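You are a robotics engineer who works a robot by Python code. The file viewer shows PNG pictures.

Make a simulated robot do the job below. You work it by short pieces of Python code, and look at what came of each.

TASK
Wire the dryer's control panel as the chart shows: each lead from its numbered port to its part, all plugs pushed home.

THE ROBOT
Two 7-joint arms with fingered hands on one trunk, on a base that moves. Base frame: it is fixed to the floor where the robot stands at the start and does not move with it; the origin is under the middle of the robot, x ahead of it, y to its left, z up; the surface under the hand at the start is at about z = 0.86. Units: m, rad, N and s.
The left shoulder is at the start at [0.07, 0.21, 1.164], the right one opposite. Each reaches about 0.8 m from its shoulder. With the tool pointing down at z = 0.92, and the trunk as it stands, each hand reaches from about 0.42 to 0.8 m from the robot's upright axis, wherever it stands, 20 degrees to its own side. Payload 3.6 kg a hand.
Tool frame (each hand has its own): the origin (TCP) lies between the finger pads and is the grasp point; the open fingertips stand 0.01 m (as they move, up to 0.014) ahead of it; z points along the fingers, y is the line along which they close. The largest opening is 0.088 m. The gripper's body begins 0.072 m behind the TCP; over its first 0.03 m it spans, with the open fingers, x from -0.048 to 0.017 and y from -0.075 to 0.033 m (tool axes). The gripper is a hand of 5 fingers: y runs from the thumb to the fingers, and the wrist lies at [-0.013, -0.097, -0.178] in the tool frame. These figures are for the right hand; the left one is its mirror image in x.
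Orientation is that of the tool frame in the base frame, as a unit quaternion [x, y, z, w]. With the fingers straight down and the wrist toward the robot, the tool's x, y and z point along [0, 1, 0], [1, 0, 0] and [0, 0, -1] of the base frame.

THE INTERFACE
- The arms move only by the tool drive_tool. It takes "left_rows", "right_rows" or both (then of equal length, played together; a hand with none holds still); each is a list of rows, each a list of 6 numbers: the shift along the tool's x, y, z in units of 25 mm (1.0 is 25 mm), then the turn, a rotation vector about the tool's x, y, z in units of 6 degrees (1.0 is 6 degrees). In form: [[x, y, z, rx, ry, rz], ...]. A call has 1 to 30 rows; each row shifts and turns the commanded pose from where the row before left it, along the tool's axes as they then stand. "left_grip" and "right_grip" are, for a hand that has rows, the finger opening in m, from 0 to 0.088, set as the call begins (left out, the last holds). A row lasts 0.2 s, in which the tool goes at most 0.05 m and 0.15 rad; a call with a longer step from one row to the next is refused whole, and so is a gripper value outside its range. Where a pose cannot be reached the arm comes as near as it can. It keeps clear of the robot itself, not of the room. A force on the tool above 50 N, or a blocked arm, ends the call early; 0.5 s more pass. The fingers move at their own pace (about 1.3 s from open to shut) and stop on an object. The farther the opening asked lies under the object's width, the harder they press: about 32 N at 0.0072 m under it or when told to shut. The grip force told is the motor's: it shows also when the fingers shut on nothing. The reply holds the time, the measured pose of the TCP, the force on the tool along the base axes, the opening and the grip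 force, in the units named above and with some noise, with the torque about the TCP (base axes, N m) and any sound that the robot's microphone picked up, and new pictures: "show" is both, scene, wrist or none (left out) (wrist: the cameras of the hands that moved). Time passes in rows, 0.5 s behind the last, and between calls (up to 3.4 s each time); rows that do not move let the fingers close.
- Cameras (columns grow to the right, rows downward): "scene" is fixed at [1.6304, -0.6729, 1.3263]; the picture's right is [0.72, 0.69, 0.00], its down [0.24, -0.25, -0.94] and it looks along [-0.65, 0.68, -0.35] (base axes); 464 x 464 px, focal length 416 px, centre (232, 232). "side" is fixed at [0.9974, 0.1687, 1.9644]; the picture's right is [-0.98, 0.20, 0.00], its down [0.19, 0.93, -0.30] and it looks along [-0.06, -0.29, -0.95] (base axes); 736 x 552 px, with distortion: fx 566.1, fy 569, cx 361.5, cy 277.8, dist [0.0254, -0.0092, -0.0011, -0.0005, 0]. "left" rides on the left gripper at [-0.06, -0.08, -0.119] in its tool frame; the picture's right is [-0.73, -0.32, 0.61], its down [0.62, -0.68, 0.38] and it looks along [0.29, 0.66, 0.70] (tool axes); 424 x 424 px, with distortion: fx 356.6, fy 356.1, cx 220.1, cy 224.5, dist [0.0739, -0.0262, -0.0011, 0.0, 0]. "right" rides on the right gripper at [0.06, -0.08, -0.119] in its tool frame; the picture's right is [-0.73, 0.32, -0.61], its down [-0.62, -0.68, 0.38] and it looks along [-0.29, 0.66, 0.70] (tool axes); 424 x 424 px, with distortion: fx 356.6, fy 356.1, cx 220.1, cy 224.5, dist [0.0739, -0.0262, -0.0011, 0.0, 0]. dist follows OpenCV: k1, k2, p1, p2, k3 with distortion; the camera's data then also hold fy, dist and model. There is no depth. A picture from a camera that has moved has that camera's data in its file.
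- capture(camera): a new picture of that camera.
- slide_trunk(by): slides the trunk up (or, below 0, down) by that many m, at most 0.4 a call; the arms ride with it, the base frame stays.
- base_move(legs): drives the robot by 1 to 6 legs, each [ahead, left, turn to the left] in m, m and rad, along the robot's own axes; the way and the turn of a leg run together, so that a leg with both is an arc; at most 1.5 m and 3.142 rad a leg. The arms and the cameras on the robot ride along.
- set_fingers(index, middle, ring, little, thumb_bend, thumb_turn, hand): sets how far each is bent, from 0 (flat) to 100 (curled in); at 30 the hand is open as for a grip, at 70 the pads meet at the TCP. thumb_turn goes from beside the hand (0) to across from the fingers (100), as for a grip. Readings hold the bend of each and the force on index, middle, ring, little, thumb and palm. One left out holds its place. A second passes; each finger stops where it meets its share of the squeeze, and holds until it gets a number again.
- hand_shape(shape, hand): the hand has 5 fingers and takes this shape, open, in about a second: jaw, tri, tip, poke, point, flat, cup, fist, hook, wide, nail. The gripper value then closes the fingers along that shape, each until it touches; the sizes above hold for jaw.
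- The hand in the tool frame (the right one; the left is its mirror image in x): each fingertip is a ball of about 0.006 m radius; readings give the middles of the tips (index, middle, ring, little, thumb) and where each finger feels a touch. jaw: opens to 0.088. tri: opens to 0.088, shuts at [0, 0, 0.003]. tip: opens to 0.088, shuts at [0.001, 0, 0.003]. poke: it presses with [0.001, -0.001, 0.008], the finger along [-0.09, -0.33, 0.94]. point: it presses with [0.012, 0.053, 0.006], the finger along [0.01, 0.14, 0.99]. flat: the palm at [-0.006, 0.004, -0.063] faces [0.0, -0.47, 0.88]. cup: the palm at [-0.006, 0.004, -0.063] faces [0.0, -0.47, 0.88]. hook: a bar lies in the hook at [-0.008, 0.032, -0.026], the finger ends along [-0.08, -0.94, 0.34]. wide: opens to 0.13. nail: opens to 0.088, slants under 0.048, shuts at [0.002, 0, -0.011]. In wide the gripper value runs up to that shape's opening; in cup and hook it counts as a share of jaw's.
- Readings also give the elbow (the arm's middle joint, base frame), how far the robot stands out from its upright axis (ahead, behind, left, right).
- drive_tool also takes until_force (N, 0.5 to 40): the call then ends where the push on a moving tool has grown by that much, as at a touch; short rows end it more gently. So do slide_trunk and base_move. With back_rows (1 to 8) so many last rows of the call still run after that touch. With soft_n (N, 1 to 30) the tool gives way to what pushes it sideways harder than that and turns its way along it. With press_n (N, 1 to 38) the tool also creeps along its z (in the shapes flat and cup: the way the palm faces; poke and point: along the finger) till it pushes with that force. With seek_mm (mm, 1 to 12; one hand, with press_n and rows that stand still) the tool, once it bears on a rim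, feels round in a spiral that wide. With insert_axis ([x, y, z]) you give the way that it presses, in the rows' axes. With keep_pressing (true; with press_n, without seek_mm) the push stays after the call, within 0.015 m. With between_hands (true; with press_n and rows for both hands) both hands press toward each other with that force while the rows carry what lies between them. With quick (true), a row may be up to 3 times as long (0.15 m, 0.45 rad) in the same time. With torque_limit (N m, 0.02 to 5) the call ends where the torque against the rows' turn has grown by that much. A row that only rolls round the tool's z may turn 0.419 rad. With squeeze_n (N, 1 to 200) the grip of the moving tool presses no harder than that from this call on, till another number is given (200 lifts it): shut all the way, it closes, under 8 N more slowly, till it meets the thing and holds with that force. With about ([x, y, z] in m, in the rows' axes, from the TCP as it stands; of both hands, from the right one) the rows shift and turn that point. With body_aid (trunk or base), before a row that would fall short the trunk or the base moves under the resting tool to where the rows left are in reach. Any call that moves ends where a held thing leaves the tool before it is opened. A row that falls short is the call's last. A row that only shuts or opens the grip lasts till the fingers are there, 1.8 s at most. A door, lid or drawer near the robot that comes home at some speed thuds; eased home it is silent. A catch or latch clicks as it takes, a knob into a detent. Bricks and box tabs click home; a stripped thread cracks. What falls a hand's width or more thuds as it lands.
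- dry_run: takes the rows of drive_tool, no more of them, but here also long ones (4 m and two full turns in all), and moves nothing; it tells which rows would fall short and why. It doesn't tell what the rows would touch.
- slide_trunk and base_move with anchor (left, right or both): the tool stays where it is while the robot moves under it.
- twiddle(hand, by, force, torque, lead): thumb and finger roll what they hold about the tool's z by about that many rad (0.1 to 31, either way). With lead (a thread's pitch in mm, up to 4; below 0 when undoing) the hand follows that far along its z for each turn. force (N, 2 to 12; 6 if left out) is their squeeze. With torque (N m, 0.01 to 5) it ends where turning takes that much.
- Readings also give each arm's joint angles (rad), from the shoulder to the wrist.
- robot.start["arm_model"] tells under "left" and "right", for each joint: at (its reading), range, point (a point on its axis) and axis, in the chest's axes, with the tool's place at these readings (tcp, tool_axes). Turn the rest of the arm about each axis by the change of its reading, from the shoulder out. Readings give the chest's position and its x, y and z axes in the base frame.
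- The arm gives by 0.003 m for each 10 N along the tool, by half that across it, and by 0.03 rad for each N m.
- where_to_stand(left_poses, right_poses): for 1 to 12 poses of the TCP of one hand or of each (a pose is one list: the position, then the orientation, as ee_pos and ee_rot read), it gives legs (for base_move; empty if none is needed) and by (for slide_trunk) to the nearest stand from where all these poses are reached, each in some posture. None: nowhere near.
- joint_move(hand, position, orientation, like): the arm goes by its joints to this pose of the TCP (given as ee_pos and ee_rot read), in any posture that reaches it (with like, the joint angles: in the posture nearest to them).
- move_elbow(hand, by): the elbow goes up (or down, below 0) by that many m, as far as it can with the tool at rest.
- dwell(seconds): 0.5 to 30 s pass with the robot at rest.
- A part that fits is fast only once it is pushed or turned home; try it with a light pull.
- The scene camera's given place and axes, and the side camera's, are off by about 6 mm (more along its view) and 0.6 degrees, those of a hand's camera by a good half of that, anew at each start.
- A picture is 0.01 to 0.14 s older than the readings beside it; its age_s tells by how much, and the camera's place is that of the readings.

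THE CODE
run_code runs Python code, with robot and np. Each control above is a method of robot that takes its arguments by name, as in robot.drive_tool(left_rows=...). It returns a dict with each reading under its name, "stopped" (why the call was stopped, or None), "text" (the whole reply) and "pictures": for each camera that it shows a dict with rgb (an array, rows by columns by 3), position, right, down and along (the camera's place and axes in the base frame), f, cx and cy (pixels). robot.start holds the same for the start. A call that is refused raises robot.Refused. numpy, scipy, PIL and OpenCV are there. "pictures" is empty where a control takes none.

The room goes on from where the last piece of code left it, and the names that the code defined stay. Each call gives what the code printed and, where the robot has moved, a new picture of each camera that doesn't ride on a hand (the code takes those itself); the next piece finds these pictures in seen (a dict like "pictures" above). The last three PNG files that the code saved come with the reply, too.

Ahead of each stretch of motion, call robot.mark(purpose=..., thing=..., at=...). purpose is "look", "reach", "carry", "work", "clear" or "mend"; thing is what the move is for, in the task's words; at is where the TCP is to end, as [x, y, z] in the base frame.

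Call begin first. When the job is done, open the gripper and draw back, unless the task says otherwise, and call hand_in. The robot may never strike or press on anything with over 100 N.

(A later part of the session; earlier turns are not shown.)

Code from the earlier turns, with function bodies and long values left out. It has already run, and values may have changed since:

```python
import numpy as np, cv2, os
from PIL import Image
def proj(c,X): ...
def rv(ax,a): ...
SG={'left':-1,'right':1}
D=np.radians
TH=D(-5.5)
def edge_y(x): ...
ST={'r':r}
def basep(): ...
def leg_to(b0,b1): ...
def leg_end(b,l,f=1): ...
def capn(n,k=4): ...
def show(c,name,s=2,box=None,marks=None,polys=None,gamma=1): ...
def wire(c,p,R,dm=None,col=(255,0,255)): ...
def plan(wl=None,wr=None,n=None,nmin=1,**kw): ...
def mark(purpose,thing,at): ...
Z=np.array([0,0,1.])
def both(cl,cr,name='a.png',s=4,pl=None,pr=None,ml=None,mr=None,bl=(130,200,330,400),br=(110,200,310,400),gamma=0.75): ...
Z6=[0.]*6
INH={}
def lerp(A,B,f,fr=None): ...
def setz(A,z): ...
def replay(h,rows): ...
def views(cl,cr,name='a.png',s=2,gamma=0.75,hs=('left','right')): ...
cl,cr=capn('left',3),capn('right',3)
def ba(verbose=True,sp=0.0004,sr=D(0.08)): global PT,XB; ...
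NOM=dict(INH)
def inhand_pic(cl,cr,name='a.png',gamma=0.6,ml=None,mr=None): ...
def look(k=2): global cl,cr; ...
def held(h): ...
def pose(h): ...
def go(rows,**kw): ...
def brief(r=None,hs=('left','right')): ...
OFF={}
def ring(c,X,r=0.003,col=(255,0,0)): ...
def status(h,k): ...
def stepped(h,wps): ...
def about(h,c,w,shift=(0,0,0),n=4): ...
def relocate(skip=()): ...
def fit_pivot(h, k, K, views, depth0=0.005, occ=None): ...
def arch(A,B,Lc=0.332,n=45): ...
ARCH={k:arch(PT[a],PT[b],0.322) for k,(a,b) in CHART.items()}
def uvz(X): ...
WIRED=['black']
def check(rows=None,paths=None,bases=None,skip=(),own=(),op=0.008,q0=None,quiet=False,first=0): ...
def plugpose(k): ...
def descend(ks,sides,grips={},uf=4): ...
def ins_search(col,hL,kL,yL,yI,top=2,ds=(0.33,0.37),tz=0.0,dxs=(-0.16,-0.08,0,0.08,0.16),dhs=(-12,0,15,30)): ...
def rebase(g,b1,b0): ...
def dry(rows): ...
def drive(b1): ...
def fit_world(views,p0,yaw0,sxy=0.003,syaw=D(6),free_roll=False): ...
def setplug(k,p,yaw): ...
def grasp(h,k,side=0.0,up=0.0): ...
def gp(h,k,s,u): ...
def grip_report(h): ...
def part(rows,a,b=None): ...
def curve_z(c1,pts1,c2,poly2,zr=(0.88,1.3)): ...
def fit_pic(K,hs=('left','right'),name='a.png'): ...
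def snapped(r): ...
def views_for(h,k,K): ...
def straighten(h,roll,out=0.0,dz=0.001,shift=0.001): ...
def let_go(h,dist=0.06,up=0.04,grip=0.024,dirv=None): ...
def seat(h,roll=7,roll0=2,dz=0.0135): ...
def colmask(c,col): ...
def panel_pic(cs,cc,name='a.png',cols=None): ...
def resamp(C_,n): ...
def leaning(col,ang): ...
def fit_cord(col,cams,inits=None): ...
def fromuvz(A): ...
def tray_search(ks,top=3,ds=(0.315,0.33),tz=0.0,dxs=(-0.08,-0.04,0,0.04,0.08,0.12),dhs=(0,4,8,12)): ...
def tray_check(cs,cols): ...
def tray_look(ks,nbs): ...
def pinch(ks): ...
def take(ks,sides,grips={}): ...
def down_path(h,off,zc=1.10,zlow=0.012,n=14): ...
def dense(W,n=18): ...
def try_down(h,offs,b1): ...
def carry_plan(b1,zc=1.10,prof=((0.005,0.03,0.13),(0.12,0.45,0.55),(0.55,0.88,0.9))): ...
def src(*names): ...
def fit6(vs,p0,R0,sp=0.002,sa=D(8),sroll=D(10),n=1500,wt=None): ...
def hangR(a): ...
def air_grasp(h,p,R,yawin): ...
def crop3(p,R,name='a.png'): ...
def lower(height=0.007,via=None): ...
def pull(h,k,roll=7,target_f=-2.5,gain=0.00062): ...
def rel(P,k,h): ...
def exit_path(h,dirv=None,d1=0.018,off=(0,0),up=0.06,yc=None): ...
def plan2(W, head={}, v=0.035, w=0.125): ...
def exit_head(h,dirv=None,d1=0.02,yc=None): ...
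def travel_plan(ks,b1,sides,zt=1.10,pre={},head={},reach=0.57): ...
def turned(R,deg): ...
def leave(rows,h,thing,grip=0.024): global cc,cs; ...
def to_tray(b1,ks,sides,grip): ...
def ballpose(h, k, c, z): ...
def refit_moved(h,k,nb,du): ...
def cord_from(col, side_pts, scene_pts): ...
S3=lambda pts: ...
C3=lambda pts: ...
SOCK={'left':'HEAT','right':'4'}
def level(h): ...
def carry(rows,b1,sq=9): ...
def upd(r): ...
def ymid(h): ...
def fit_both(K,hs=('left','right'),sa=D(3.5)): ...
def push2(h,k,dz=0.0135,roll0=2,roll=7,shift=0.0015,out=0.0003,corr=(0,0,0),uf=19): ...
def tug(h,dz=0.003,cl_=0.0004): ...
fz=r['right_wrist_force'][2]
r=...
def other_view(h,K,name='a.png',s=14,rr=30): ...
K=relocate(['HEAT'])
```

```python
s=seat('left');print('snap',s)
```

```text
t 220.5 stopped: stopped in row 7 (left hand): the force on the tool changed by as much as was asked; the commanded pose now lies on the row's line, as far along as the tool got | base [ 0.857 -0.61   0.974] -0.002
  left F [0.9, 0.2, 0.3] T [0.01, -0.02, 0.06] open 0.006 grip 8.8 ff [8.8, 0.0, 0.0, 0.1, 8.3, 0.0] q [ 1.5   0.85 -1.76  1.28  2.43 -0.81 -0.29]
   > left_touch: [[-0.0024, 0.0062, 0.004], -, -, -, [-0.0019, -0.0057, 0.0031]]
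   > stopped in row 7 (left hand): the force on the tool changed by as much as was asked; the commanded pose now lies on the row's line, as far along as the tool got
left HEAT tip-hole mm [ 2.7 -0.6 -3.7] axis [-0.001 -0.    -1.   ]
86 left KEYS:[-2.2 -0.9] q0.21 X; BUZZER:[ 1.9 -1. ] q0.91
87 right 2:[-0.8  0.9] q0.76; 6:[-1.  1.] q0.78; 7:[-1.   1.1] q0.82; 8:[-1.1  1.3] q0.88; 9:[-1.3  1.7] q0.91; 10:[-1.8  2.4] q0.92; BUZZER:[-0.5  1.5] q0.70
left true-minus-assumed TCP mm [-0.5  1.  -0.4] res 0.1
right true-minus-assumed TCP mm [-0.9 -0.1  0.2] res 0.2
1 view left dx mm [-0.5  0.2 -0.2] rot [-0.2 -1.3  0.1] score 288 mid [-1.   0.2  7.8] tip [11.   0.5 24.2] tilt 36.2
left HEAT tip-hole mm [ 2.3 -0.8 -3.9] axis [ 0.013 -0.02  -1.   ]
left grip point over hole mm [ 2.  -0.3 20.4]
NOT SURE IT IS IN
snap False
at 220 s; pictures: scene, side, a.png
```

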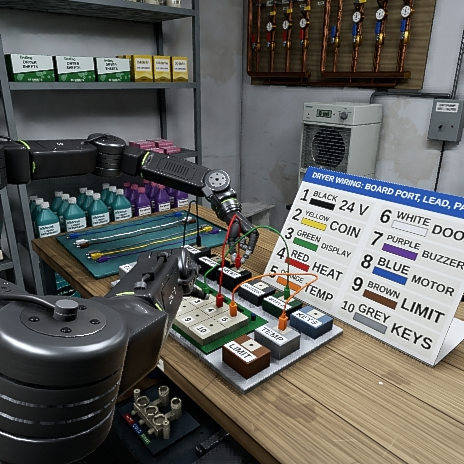

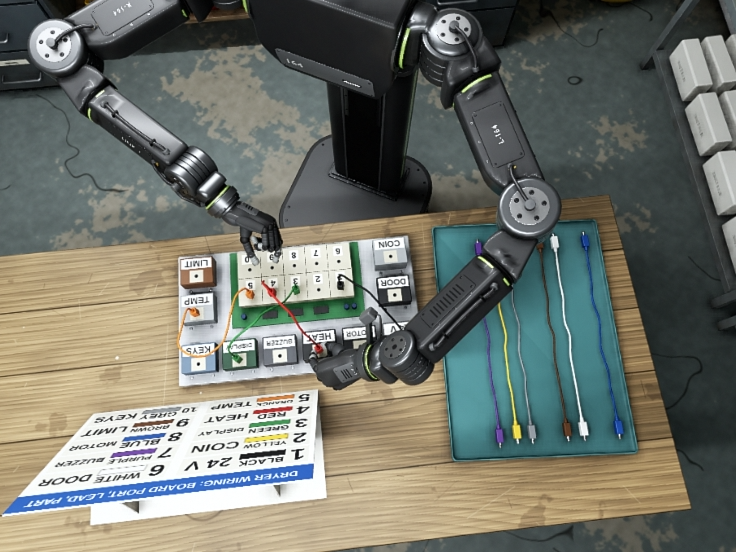

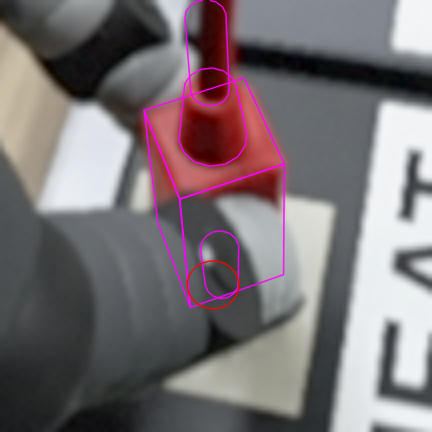

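```python
look(6);K=relocate(['HEAT']);status('left','HEAT');other_view('left',K,name='b.png')
fit_pivot('left','HEAT',K,['left','right'],depth0=0.003)
```

```text
88 left KEYS:[-2.2 -1. ] q0.21 X; BUZZER:[ 1.9 -1. ] q0.91
89 right 2:[-0.9  0.9] q0.76; 6:[-1.1  1. ] q0.78; 7:[-1.   1.1] q0.82; 8:[-1.1  1.3] q0.88; 9:[-1.3  1.7] q0.91; 10:[-1.8  2.4] q0.92; BUZZER:[-0.5  1.5] q0.70
left true-minus-assumed TCP mm [-0.5  1.  -0.4] res 0.1
right true-minus-assumed TCP mm [-0.9 -0.1  0.2] res 0.2
left HEAT tip-hole mm [ 2.3 -0.8 -3.9] axis [ 0.013 -0.02  -1.   ]
lean to index 1.1 deg, toward wrist -1.1 deg, depth 2.7 mm, spin 1, score 456
at 220 s; pictures: b.png, a.png
```

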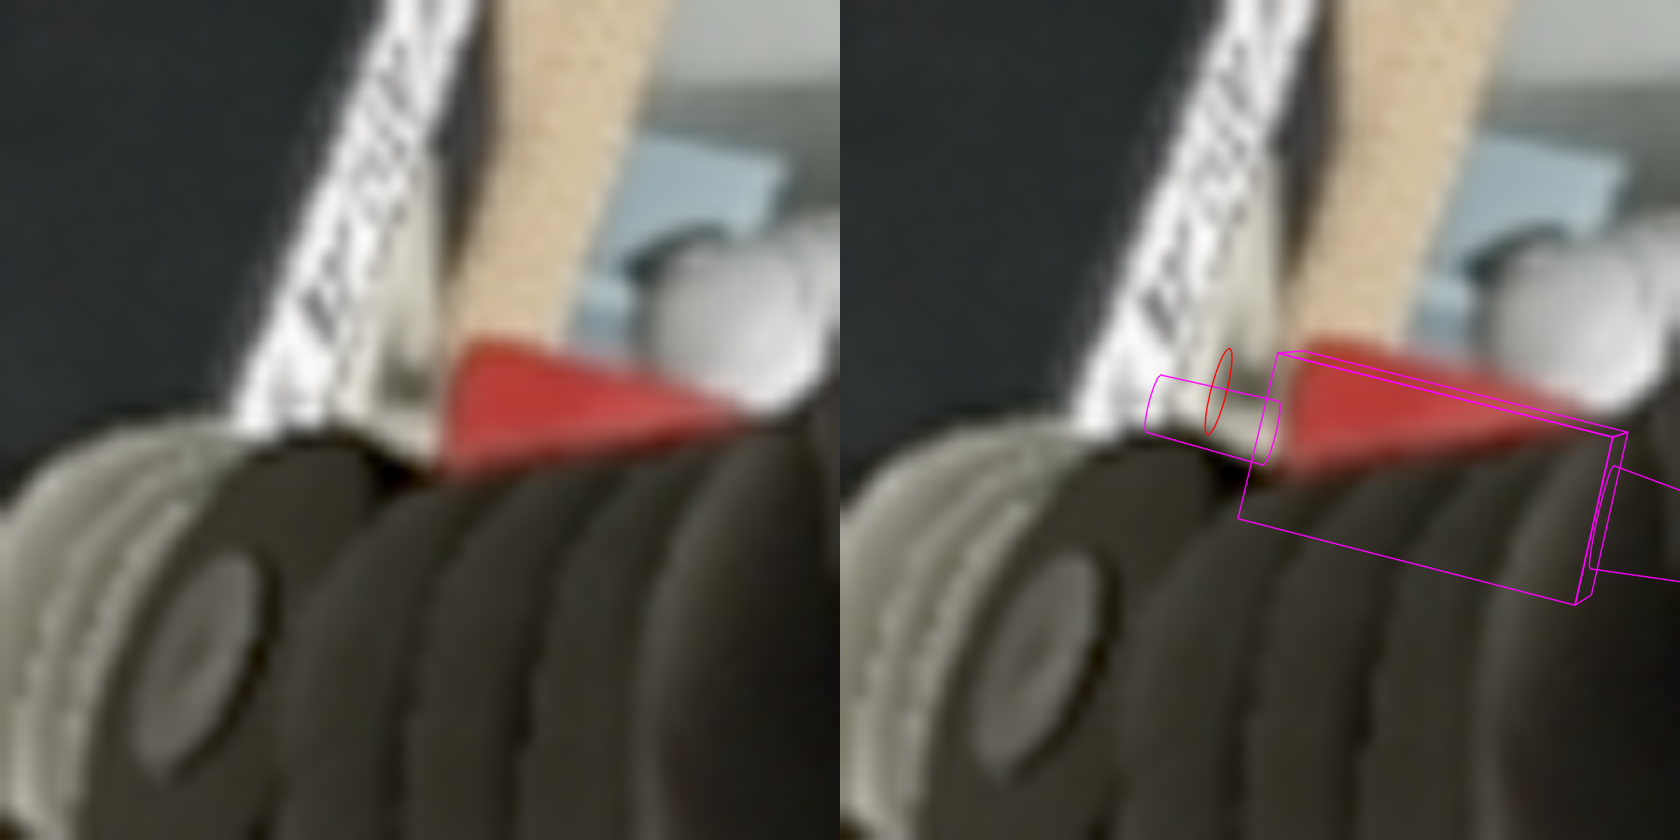

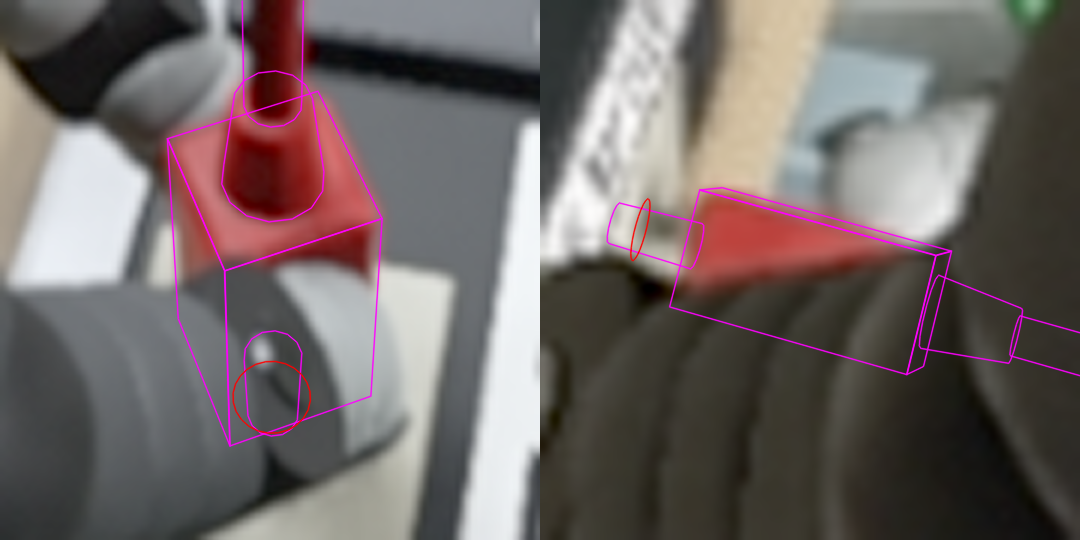

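```python
def press(h,**kw):
    k=SOCK[h];r=push2(h,k,**kw);s=snapped(r);K=relocate([k]);fit_pivot(h,k,K,views_for(h,k,K),depth0=0.0085 if s else 0.005);print('snap',s);return s
s=press('left',dz=0.0135,roll0=2,roll=6)
```

```text
t 223.3 stopped: None | base [ 0.856 -0.612  0.974] -0.002
  left F [4.3, 2.1, 12.2] T [0.0, -0.06, 0.06] open 0.0065 grip 15.8 ff [20.4, 0.0, 0.1, 0.0, 15.6, 0.0] q [ 1.39  0.92 -1.66  1.34  2.48 -0.71 -0.46]
   > left_touch: [[-0.0011, 0.007, 0.0026], -, -, -, [-0.0019, -0.0045, 0.0018]]
   > heard: snap
tips [-0.0009, 0.0096, 0.0031] [-0.0029, -0.008, 0.0022] y -1.8 l 5.0 z 14.0 roll 7.5 pitch 37.5
90 left KEYS:[0.8 0.4] q0.51 X; BUZZER:[0.3 0.8] q0.90
91 right 2:[-0.3  1.3] q0.75; 6:[-0.3  1.5] q0.77; 7:[-0.3  1.5] q0.79; 8:[-0.3  1.6] q0.87; 9:[-0.5  2. ] q0.91; 10:[-0.9  2.7] q0.91; BUZZER:[-0.4  1.4] q0.71
left true-minus-assumed TCP mm [0.3 0.2 0.3] res 0.1
right true-minus-assumed TCP mm [-0.9 -0.4 -0.1] res 0.2
lean to index -3.3 deg, toward wrist 0.9 deg, depth 7.8 mm, spin 7, score 346
snap True
at 223 s; pictures: scene, side, a.png
```

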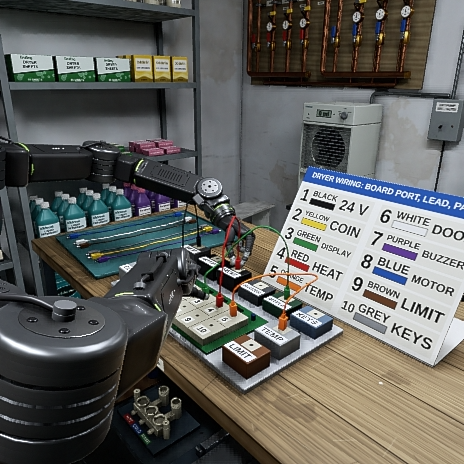

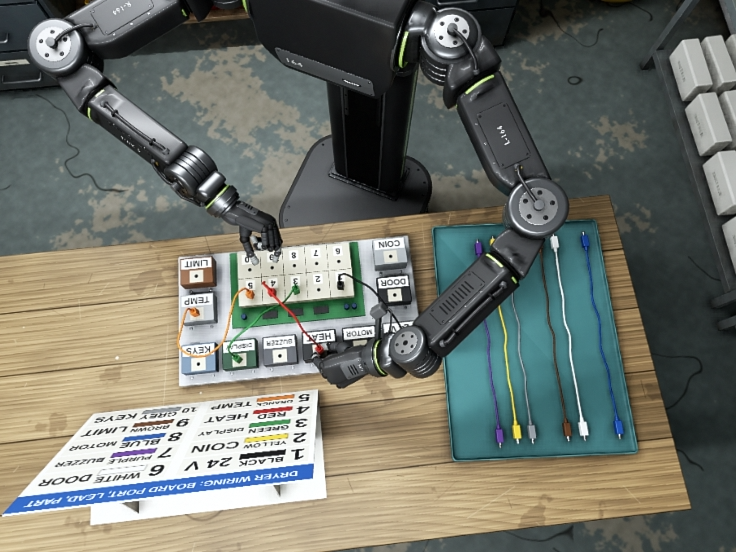

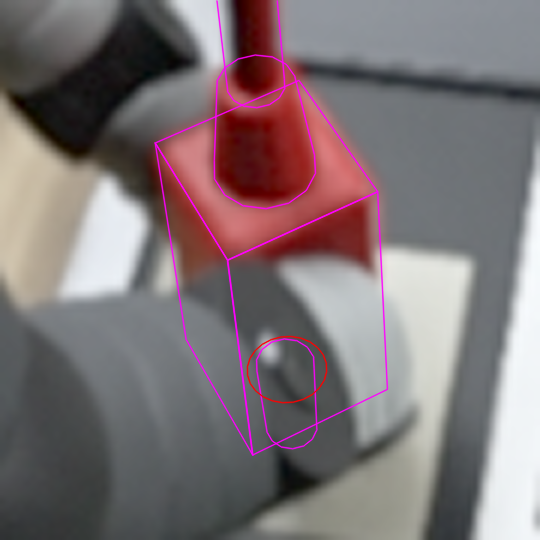

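```python
def pull(h,k,roll=3,target_f=-3,gain=0.00073,lat=0.0004):
    r=ST['r'];F=np.array(r[h+'_wrist_force']);f=F[2];y=pose(h)[1][:,1].copy();y[2]=0;y/=np.linalg.norm(y)
    r=go(about(h,PT[k]+Z*0.012,-np.cross(y,Z)*D(roll),Z*(f-target_f)*gain+np.r_[F[:2]*lat,0],5),until_force=float(max(f,0)+6));brief(hs=[h]);print('tips',r[h+'_fingertips'][0],r[h+'_fingertips'][4],rel(pose(h),k,h))
    K=relocate([k]);fit_pivot(h,k,K,views_for(h,k,K),depth0=0.0085);return r[h+'_wrist_force'][2]
fz=pull('left','HEAT',roll=5)
```

```text
t 224.7 stopped: None | base [ 0.858 -0.609  0.974] -0.002
  left F [0.0, -1.1, -2.9] T [-0.03, 0.01, 0.04] open 0.0058 grip 16.4 ff [15.0, 0.0, 0.0, 0.0, 14.7, 0.0] q [ 1.45  0.88 -1.71  1.31  2.43 -0.78 -0.34]
   > left_touch: [[-0.0015, 0.006, 0.0028], -, -, -, [0.0021, -0.0061, 0.0022]]
tips [-0.0012, 0.0093, 0.0034] [0.0023, -0.0092, 0.0019] y -1.5 l 3.6 z 18.1 roll 2.2 pitch 37.6
92 left KEYS:[-6.8  5.2] q0.27 X; BUZZER:[0.1 0.2] q0.93
93 right 2:[0.2 0.5] q0.75; 6:[0.2 0.3] q0.78; 7:[0.2 0.4] q0.79; 8:[0.2 0.5] q0.88; 9:[0.  0.8] q0.91; 10:[-0.3  1.3] q0.92; BUZZER:[0.4 0.9] q0.68
left true-minus-assumed TCP mm [0.1 0.1 0.1] res 0.0
right true-minus-assumed TCP mm [-0.5  0.2 -0.3] res 0.2
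lean to index -7.0 deg, toward wrist 1.2 deg, depth 7.4 mm, spin -6, score 308
at 225 s; pictures: scene, side, a.png
```

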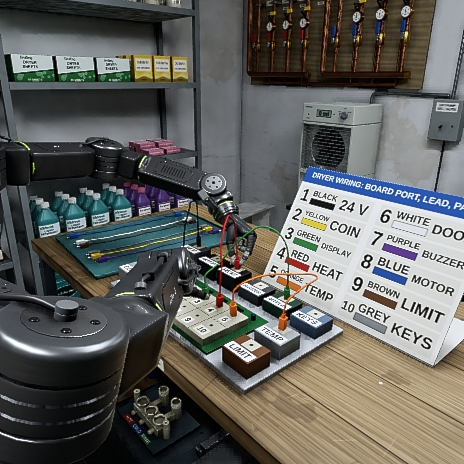

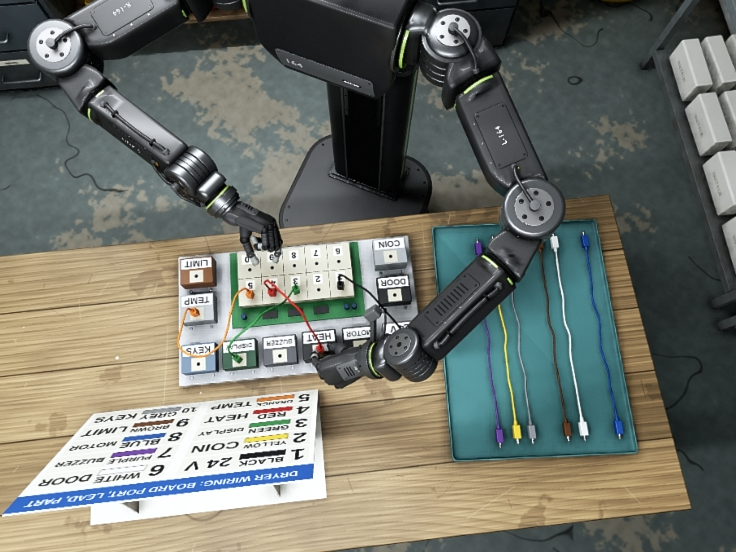

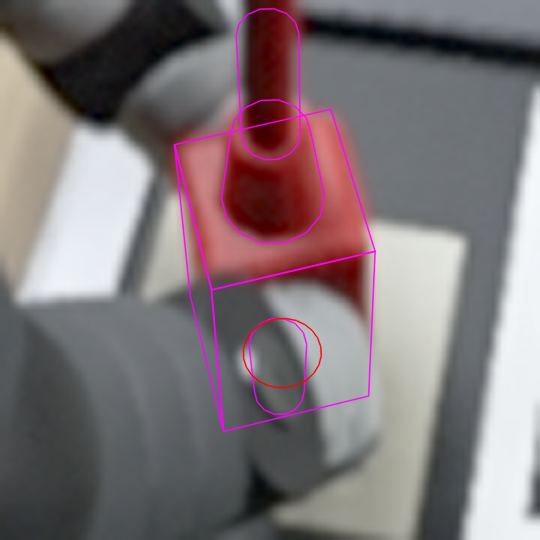

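```python
WIRED.append('red');ARCH['red']=arch(PT['4'],PT['HEAT'])
KS={'left':'yellowf','right':'yellown'};SIDES={'left':0.0,'right':0.0015};LEAD='yellow'
bts=tray_search(KS,ds=(0.31,0.33),dxs=(-0.08,-0.04,0,0.04,0.08))
for yL in(-15,0,15):
    ins_search('yellow','left','COIN',yL,90,top=2)
```

```text
score 0.23 d0.31 dx-0.08 dh8 [ 0.703 -0.585  1.335] far elbow 0.84 near margin 0.25 q2 -0.02 | 
score 0.23 d0.31 dx-0.04 dh8 [ 0.663 -0.581  1.335] far elbow 0.81 near margin 0.25 q2 0.10 | 
score 0.21 d0.31 dx0 dh8 [ 0.623 -0.577  1.335] far elbow 0.74 near margin 0.25 q2 0.21 | 
lL COIN -15, rI 2 90: n2 mg 0.08 d0.37 dx0.16 dh30 [ 1.07  -0.68   0.951] hands 101 st 28DOOR 23plate | L  | I 
lL COIN -15, rI 2 90: n2 mg 0.09 d0.37 dx0.16 dh15 [ 1.07  -0.68   1.213] hands 101 st 28DOOR 23plate | L  | I 
lL COIN 0, rI 2 90: n10 mg 0.15 d0.37 dx0.16 dh15 [ 1.07  -0.68   1.213] hands 99 st 28DOOR 23plate | L  | I 
lL COIN 0, rI 2 90: n10 mg 0.08 d0.37 dx0.08 dh30 [ 0.99  -0.673  0.951] hands 99 st 28DOOR 23plate | L  | I 
lL COIN 15, rI 2 90: n22 mg 0.34 d0.37 dx0.08 dh0 [ 0.99  -0.673  1.475] hands 96 st 28DOOR 23plate | L  | I 
lL COIN 15, rI 2 90: n22 mg 0.24 d0.37 dx0.16 dh0 [ 1.07  -0.68   1.475] hands 96 st 28DOOR 23plate | L  | I
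at 225 s; pictures: none, as the robot has not moved
```

```python
BT=bts[0]
Rl=pose('left')[1];hd={'left':exit_head('left')}
print(np.round(uvz(hd['left'][-1][0]),3))
pre={'left':[(fromuvz([[-0.048,0.205,0.99]])[0],Rl),(fromuvz([[-0.055,0.20,1.095]])[0],turned(Rl,4))]}
rows=travel_plan(KS,BT,SIDES,pre=pre,head=hd)
for h in('left','right'):print([np.round(uvz(g[0]),3).tolist() for g in replay(h,rows)][::2])
```

```text
[-0.053  0.195  0.938]
-- up 26
left: ik 0 static 30 MOTOR/thumb@4
right: ik 0 static 132 plate/thumb@4 
hands 63@25
-- drive [-0.041  0.152  0.361] least edge distance 0.307
left: ik 0 static 170 chart/thumb@0
right: ik 0 static 178 COIN/thumb@6 
hands 63@1
-- down
left: ik 0 static -1 table/index@10
right: ik 0 static 0 table/thumb@10 
hands 59@1
dry 25 rows: every row is in reach
[[-0.041, 0.178, 0.929], [-0.045, 0.184, 0.931], [-0.052, 0.197, 0.948], [-0.05, 0.204, 1.01], [-0.054, 0.201, 1.073], [-0.058, 0.199, 1.095], [-0.061, 0.197, 1.096], [-0.065, 0.195, 1.097], [-0.069, 0.192, 1.097], [-0.073, 0.19, 1.098], [-0.077, 0.188, 1.099], [-0.081, 0.186, 1.099], [-0.084, 0.185, 1.1]]
[[0.048, 0.0, 0.954], [0.043, 0.001, 0.984], [0.038, 0.001, 1.016], [0.033, 0.002, 1.046], [0.028, 0.003, 1.071], [0.021, 0.003, 1.081], [0.013, 0.004, 1.085], [0.006, 0.005, 1.087], [-0.002, 0.006, 1.09], [-0.01, 0.007, 1.093], [-0.017, 0.007, 1.095], [-0.025, 0.008, 1.098], [-0.032, 0.009, 1.1]]
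at 225 s; pictures: scene, side
```

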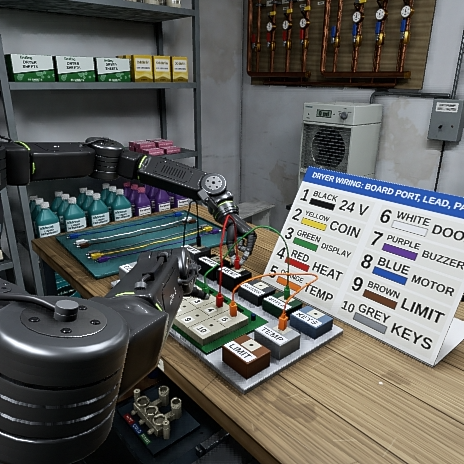

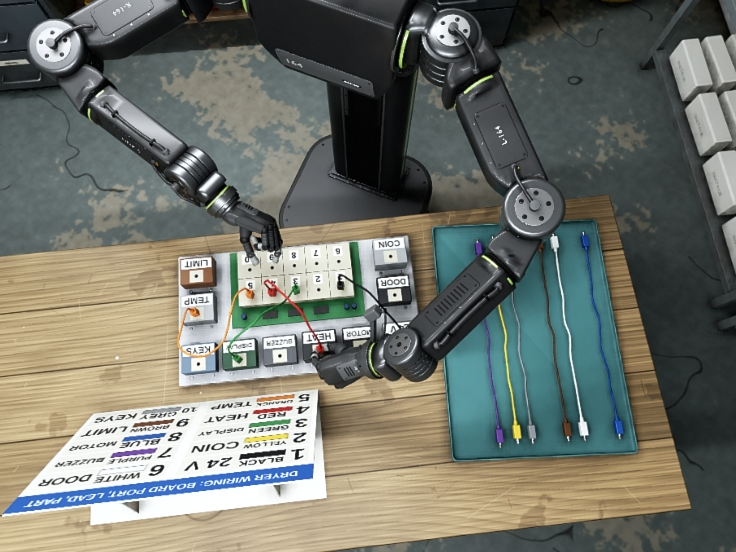

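```python
def travel_plan(ks,b1,sides,zt=1.10,pre={},head={},reach=0.57,w=0.135):
    b0=basep()[0];W={};G={h:grasp(h,k,sides[h],0.022) for h,k in ks.items()};T={}
    fw=np.array([np.cos(b1[2]),np.sin(b1[2]),0]);lf=np.cross(Z,fw)
    for h in('left','right'):
        p,R=G[h];a=(p-np.r_[b1[:2],0])@fw;T[h]=(np.r_[(p-fw*(a-np.clip(a,0.44,reach))-lf*SG[h]*0.05)[:2],zt],R)
        if ks[h][-1]=='n': T[h]=(T[h][0],R@rv([0,1,0],-SG[h]*D(20)))
        t=rebase(T[h],b1,b0);st=head[h][-1] if h in head else pose(h)
        W[h]=([(fromuvz([x])[0],lerp(st,t,f)[1]) for x,f in pre[h]] if h in pre else [setz(lerp(st,t,0.25,0.3),zt-0.02)])+[t]
    rows=plan2(W,head,w=w);print('-- up',len(rows['left_rows']));q=check(rows,first=4,own=tuple(SOCK.values())+('board',),op=0.02)
    leg=leg_to(b0,b1);bs=[leg_end(b0,leg,f) for f in np.linspace(0,1,14)]
    print('-- drive',np.round(leg,3),'least edge distance',round(min((edge_y(b[0])-b[1])*np.cos(TH) for b in bs),3));q=check(paths={h:[rebase(W[h][-1],b0,b) for b in bs] for h in W},bases=bs,q0=q)
    print('-- down');check(paths={h:[lerp(T[h],G[h],f) for f in np.linspace(0,1,10)]+[grasp(h,ks[h],sides[h])] for h in W},bases=[b1]*11,q0=q)
    dry(plan(*[W[h]+[rebase(G[h],b1,b0),rebase(grasp(h,ks[h],sides[h]),b1,b0)] for h in('left','right')],v=0.04,w=0.14,ease=False));return rows
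for f1,f2 in((0.0,0.2),(0.04,0.35)):
    rows=travel_plan(KS,BT,SIDES,pre={'left':[((-0.048,0.205,1.0),f1),((-0.058,0.20,1.09),f2)]},head=hd)
```

```text
-- up 21
left: ik 0 static 30 MOTOR/thumb@4
right: ik 0 static 145 plate/thumb@4 
hands 63@20
-- drive [-0.041  0.152  0.361] least edge distance 0.307
left: ik 0 static 170 chart/thumb@0
right: ik 0 static 178 COIN/thumb@6 
hands 63@1
-- down
left: ik 0 static -1 table/index@10
right: ik 0 static 0 table/thumb@10 
hands 59@1
dry 22 rows: every row is in reach
-- up 21
left: ik 0 static 30 MOTOR/thumb@4
right: ik 0 static 145 plate/thumb@4 
hands 63@20
-- drive [-0.041  0.152  0.361] least edge distance 0.307
left: ik 0 static 170 chart/thumb@0
right: ik 0 static 178 COIN/thumb@6 
hands 63@1
-- down
left: ik 0 static -1 table/index@10
right: ik 0 static 0 table/thumb@10 
hands 59@1
dry 22 rows: every row is in reach
at 225 s; pictures: scene, side
```

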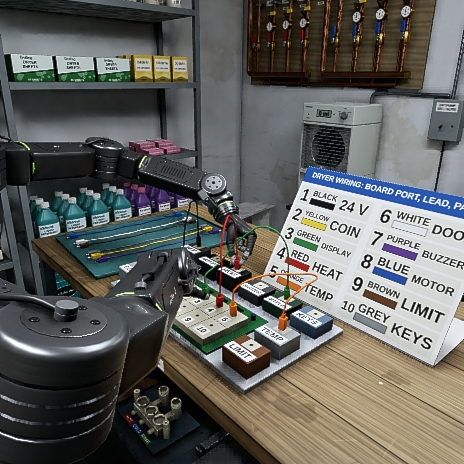

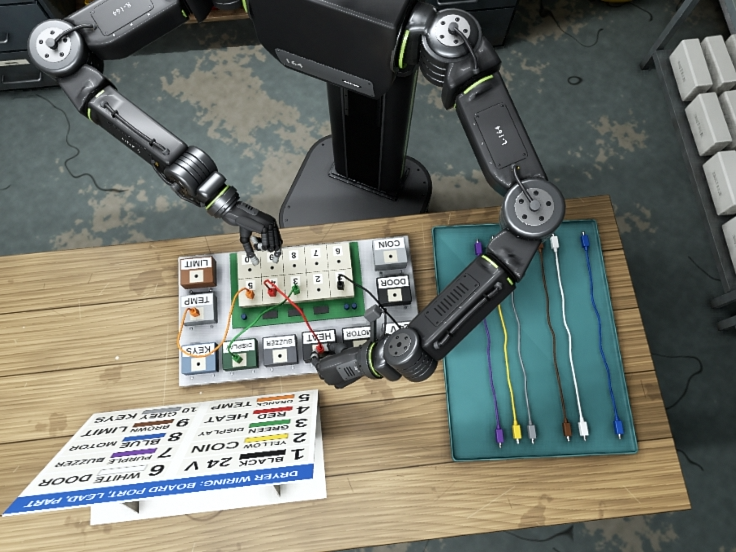

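```python
r=leave(rows,'left','red')
if r['stopped'] is None:
    to_tray(BT,KS,SIDES,{'left':0.016,'right':0.016})
    tray_look(KS,['grey','purple'])
    cs=capn('side',4);cc=capn('scene',4);panel_pic(cs,cc,'b.png')
```

```text
t 230.0 stopped: None | base [ 0.857 -0.61   0.974] -0.001
  left F [0.4, 0.5, 0.0] T [0.03, 0.0, 0.02] open 0.0263 grip 0.0 ff [0.0, 0.0, 0.0, 0.0, 0.0, 0.1] q [ 1.85  1.21 -1.69  1.96  1.64 -0.63 -1.01]
  right F [-0.2, -0.9, 0.2] T [-0.02, -0.02, -0.02] open 0.0229 grip 0.0 ff [0.1, 0.0, 0.0, 0.1, 0.1, 0.0] q [ 1.78  0.21 -1.55  1.32  2.35 -1.27 -0.46]
t 232.0 stopped: None | base [ 0.7   -0.586  1.343] -0.001
  left F [0.2, -0.4, 0.2] T [0.01, 0.03, -0.02] open 0.0263 grip 0.1 ff [0.0, 0.0, 0.1, 0.1, 0.1, 0.0] q [ 1.85  1.21 -1.69  1.96  1.64 -0.63 -1.01]
  right F [0.4, 0.6, 1.2] T [-0.04, -0.01, 0.02] open 0.0229 grip 0.0 ff [0.1, 0.1, 0.0, 0.0, 0.1, 0.0] q [ 1.78  0.21 -1.55  1.32  2.35 -1.27 -0.47]
left: ik 0 static 21 table/index@9
right: ik 0 static 22 table/thumb@9 
hands 60@1
t 235.1 stopped: None | base [ 0.703 -0.585  1.343] -0.001
  left F [-0.1, 1.2, -0.5] T [0.01, -0.03, -0.02] open 0.0168 grip 0.1 ff [0.0, 0.1, 0.1, 0.0, 0.0, 0.0] q [ 1.26  0.52 -1.44  0.91  2.02 -0.46 -1.85]
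  right F [-0.5, 0.7, 0.2] T [-0.02, 0.01, 0.02] open 0.0148 grip 0.0 ff [0.0, 0.1, 0.0, 0.0, 0.0, 0.0] q [ 1.35  0.02 -1.7   1.09  2.37 -1.18 -0.61]
left err mm [ 1.3 -0.2  0.3] deg [-0.42  0.06  0.12] read-cam [-1.2  0.6  0.8] elbow [0.4532, -0.1774, 1.083]
right err mm [ 1.1  0.8 -0.5] deg [ 0.12  0.26 -0.01] read-cam [-0.8  0.5 -0.7] elbow [0.9713, -0.2687, 1.0914]
left yellowf seen at mm [ 0.2 -0.  -0.1] yaw 0.2 score 775
left offset [ 0.1 -0.1 -0. ]
right yellown seen at mm [-1.3 -0.1 -1.7] yaw -0.3 score 687
right offset [-0.4  0.1 -0.2]
at 235 s; pictures: scene, side, a.png, b.png
```

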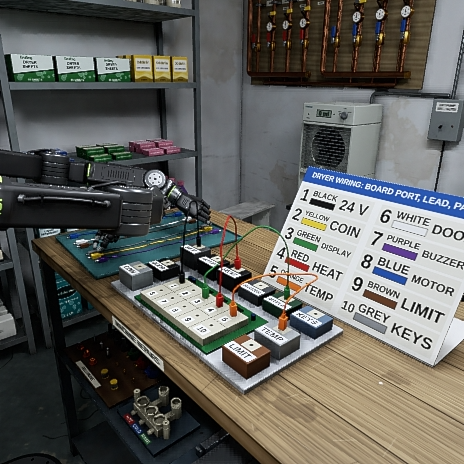

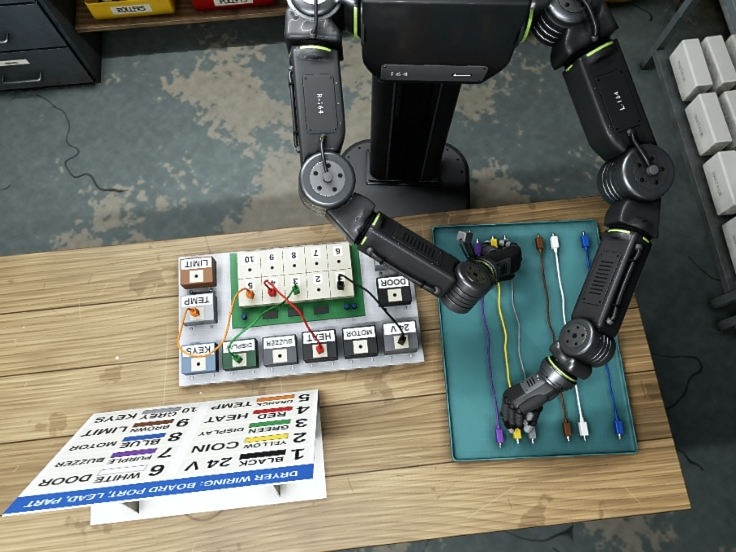

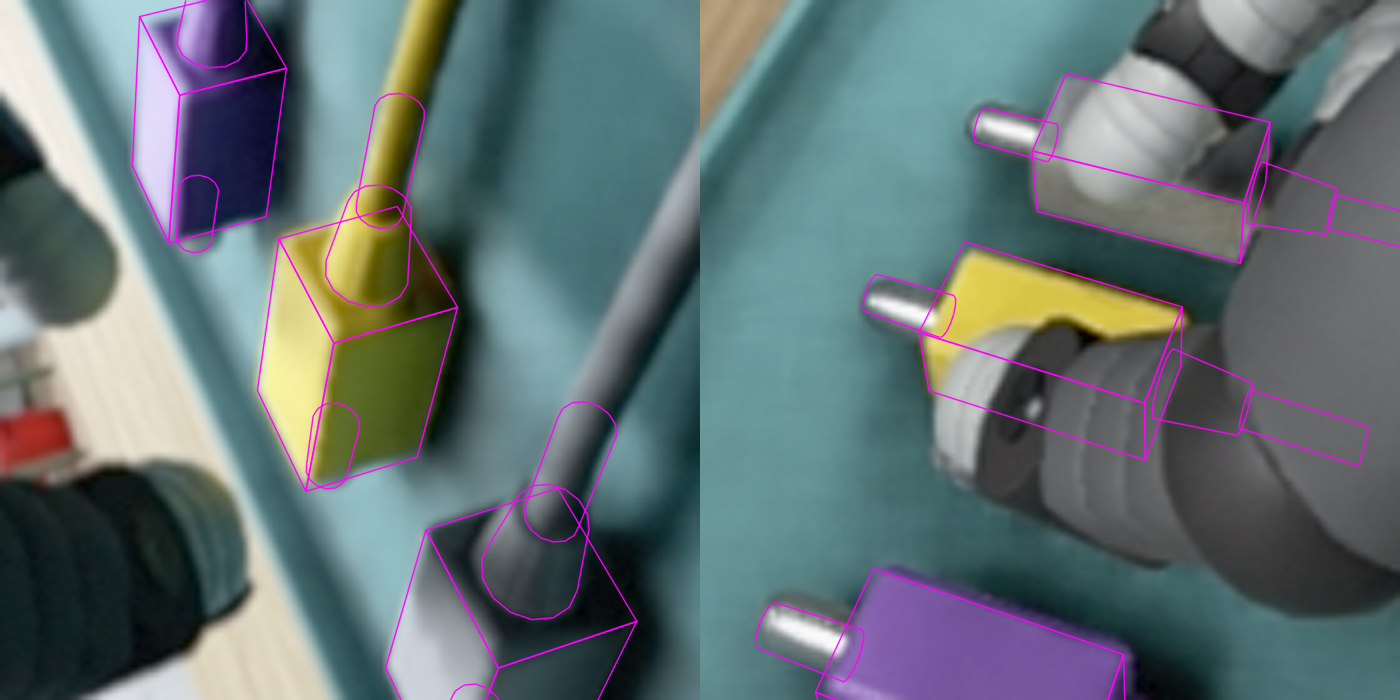

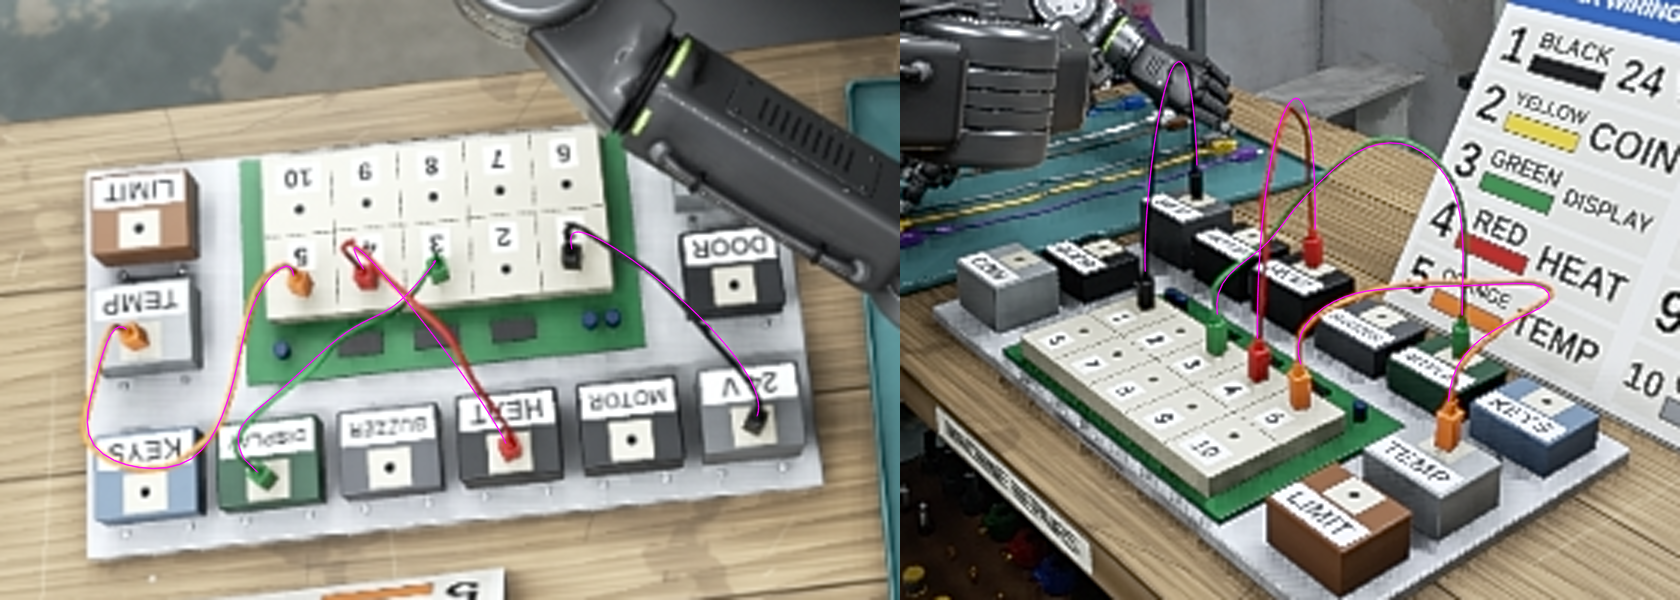

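```python
def pinch(ks,sq=9):
    r=go({h+'_rows':[Z6] for h in ks},squeeze_n=sq,**{h+'_grip':0.0 for h in ks});brief()
    for h,k in ks.items():
        p,R=pose(h);p=p+OFF[h];c,Rp=plugpose(k);pt=R.T@(np.r_[c[:2],0.8692]-p);Rt=R.T@Rp
        a=Rt[:,0].copy();a[1]=0;a/=np.linalg.norm(a);y=np.array([0,np.sign(Rt[1,1]),0]);Rt=np.c_[a,y,np.cross(a,y)]
        print(h,'plug was at y',round(pt[1]*1000,1),end='; ');pt[1]=ymid(h)
        INH[h]=(pt,Rt);NOM[h]=INH[h];print('in hand',np.round(pt*1000,1),'tilt',round(np.degrees(np.arctan2(a[0],a[2])),1));grip_report(h);level(h)
    return r
def take(ks,s0,s1=None,grips={}):
    s1=s1 or s0;mark('reach',LEAD+' lead',grasp('right',ks['right'])[0]);rows={}
    for h,k in ks.items():
        wp=[]
        for up,f in((18,0),(12,0),(7,0),(3.5,0.5),(1.2,0.85),(0,1)):
            p,R=grasp(h,k,s0[h]*(1-f)+s1[h]*f,up/1000);wp.append((p-OFF[h],R))
        rows.update(stepped(h,wp))
    r=go(rows,until_force=4,**grips);brief()
    dz={h:pose(h)[0][2]+OFF[h][2]-grasp(h,ks[h])[0][2] for h in ks};print('above grasp mm',{h:round(v*1000,1) for h,v in dz.items()})
    if all(v<0.0016 for v in dz.values()):
        pinch(ks);look(2);inhand_pic(cl,cr,gamma=0.55);return True
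    both(cl,cr,gamma=0.55);return False
print(np.array(ST['r']['left_fingertips'])[[0,4]],np.array(ST['r']['right_fingertips'])[[0,4]])
ok=take(KS,{'left':0.0008,'right':0.0012},{'left':0.0008,'right':0.0026});print(ok)
```

```text
[[ 0.0004  0.0139  0.0031]
 [-0.0006 -0.0142  0.0013]] [[-0.0003  0.0132  0.0029]
 [-0.0001 -0.0147  0.0035]]
t 236.8 stopped: None | base [ 0.703 -0.585  1.343] -0.001
  left F [-0.4, 0.0, 0.7] T [-0.02, 0.01, -0.03] open 0.0168 grip 0.0 ff [0.1, 0.0, 0.0, 0.1, 0.3, 0.0] q [ 1.2   0.49 -1.39  0.85  2.03 -0.45 -1.95]
  right F [-0.3, 0.2, 0.6] T [0.01, 0.0, -0.06] open 0.0148 grip 0.0 ff [0.8, 0.0, 0.0, 0.1, 0.2, 0.1] q [ 1.31  0.   -1.7   1.04  2.35 -1.18 -0.64]
   > right_touch: [[-0.0022, 0.0258, -0.0131], -, -, -, [-0.0047, -0.0171, 0.0086]]
above grasp mm {'left': np.float64(-1.1), 'right': np.float64(2.6)}
False
at 237 s; pictures: scene, side, a.png
```

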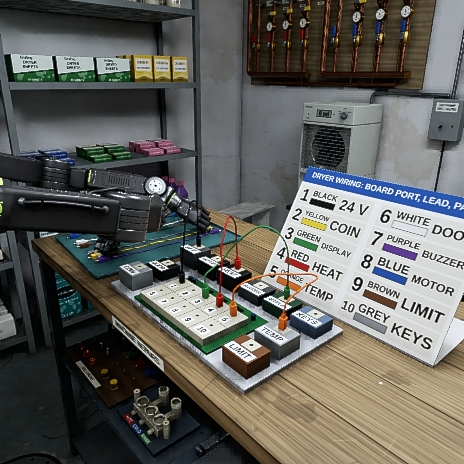

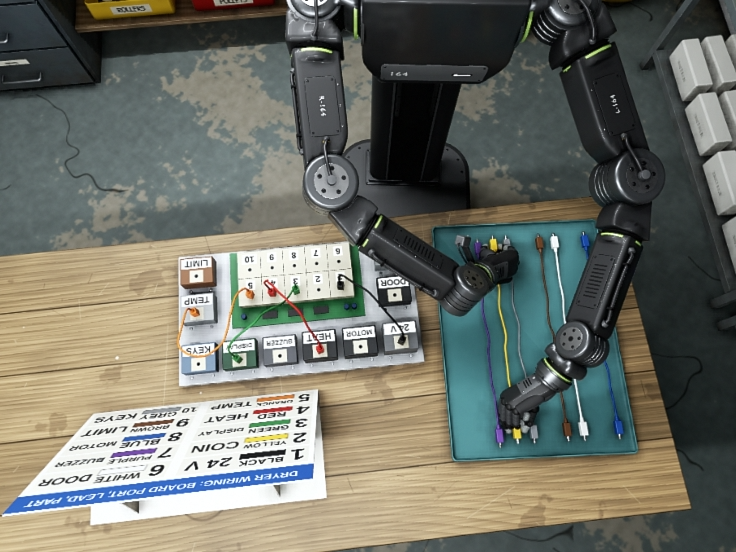

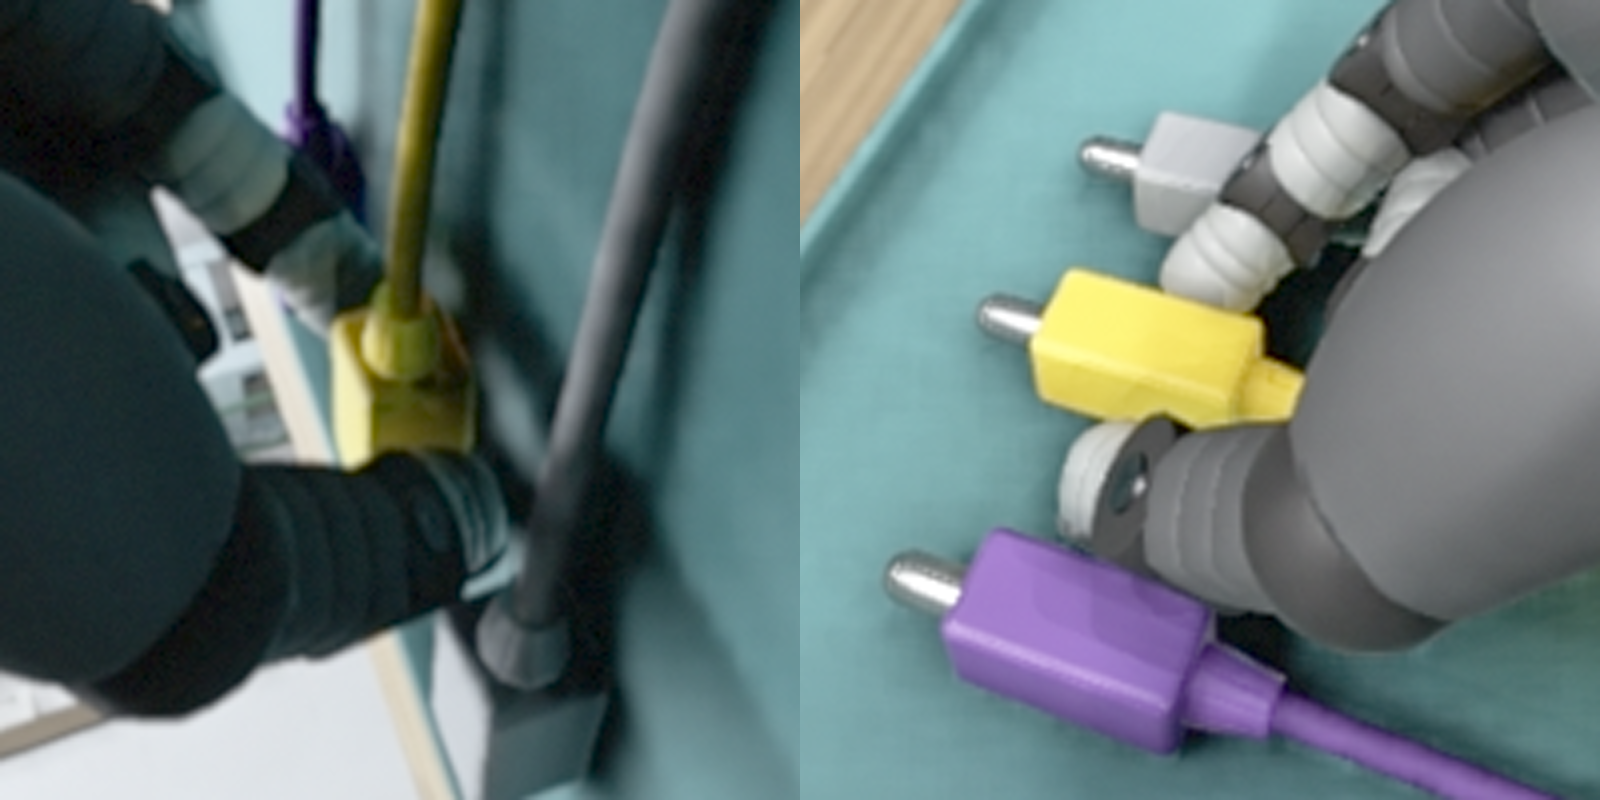

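```python
OFF['right']=OFF['right']-Z*0.0023;OFF['left']=OFF['left']+Z*0.0006
pinch(KS);look(2);inhand_pic(cl,cr,gamma=0.55)
cs=capn('side',4);tray_check(cs,['purple','grey'])
SOCK={'left':'COIN','right':'2'}
for yL in(15,25):
    bs=ins_search('yellow','left','COIN',yL,90,top=3,ds=(0.33,0.37,0.40),dxs=(-0.08,0,0.04,0.08),dhs=(-12,0,8,15))
```

```text
t 238.2 stopped: None | base [ 0.703 -0.585  1.343] -0.001
  left F [0.2, 0.4, 1.2] T [0.03, -0.02, -0.01] open 0.0074 grip 4.1 ff [5.0, 0.1, 0.0, 0.0, 3.5, 0.1] q [ 1.2   0.49 -1.39  0.85  2.03 -0.45 -1.95]
  right F [-0.5, -1.0, 1.2] T [-0.02, -0.02, 0.0] open 0.0081 grip 4.4 ff [3.5, 0.0, 0.1, 0.0, 4.2, 0.0] q [ 1.3  -0.   -1.7   1.03  2.35 -1.19 -0.64]
   > left_mean force: [-0.12, 0.05, 0.72]
   > left_touch: [[-0.0009, 0.008, 0.0062], -, -, -, [-0.0002, -0.0057, 0.0029]]
   > right_mean force: [0.05, -0.08, 0.4]
   > right_touch: [[0.0011, 0.0066, 0.0032], -, -, -, [0.0, -0.0062, 0.0044]]
left plug was at y -0.3; in hand [1.4 0.6 6.5] tilt 39.7
left contacts: index lower than thumb by 2.6 mm; heights over mat [3.3 6. ]
left index-thumb: along pin 1.0 across 1.9 gap 20.5
right plug was at y 2.8; in hand [3.1 1.  5.9] tilt 50.0
right contacts: index lower than thumb by -1.7 mm; heights over mat [8.4 6.8]
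right index-thumb: along pin 0.1 across 0.8 gap 21.0
purple: n [-0.7 -0.2] -4deg; f [-1.2  0. ] -0deg; 
grey: n [ 0.  -4.4] -1deg; f [-3.1  1. ] -1deg; 
lL COIN 15, rI 2 90: n31 mg 0.45 d0.4 dx0.08 dh8 [ 0.987 -0.703  1.335] hands 96 st 28DOOR 23plate | L  | I 
lL COIN 15, rI 2 90: n31 mg 0.43 d0.4 dx0.08 dh0 [ 0.987 -0.703  1.475] hands 96 st 28DOOR 23plate | L  | I 
lL COIN 15, rI 2 90: n31 mg 0.34 d0.37 dx0.08 dh0 [ 0.99  -0.673  1.475] hands 96 st 28DOOR 23plate | L  | I 
lL COIN 25, rI 2 90: n43 mg 0.56 d0.4 dx0 dh8 [ 0.907 -0.695  1.335] hands 94 st 26DOOR 23plate | L  | I 
lL COIN 25, rI 2 90: n43 mg 0.48 d0.37 dx0.04 dh8 [ 0.95  -0.669  1.335] hands 94 st 26DOOR 23plate | L  | I 
lL COIN 25, rI 2 90: n43 mg 0.54 d0.4 dx0.04 dh8 [ 0.947 -0.699  1.335] hands 94 st 26DOOR 23plate | L  | I
at 238 s; pictures: scene, side, a.png
```

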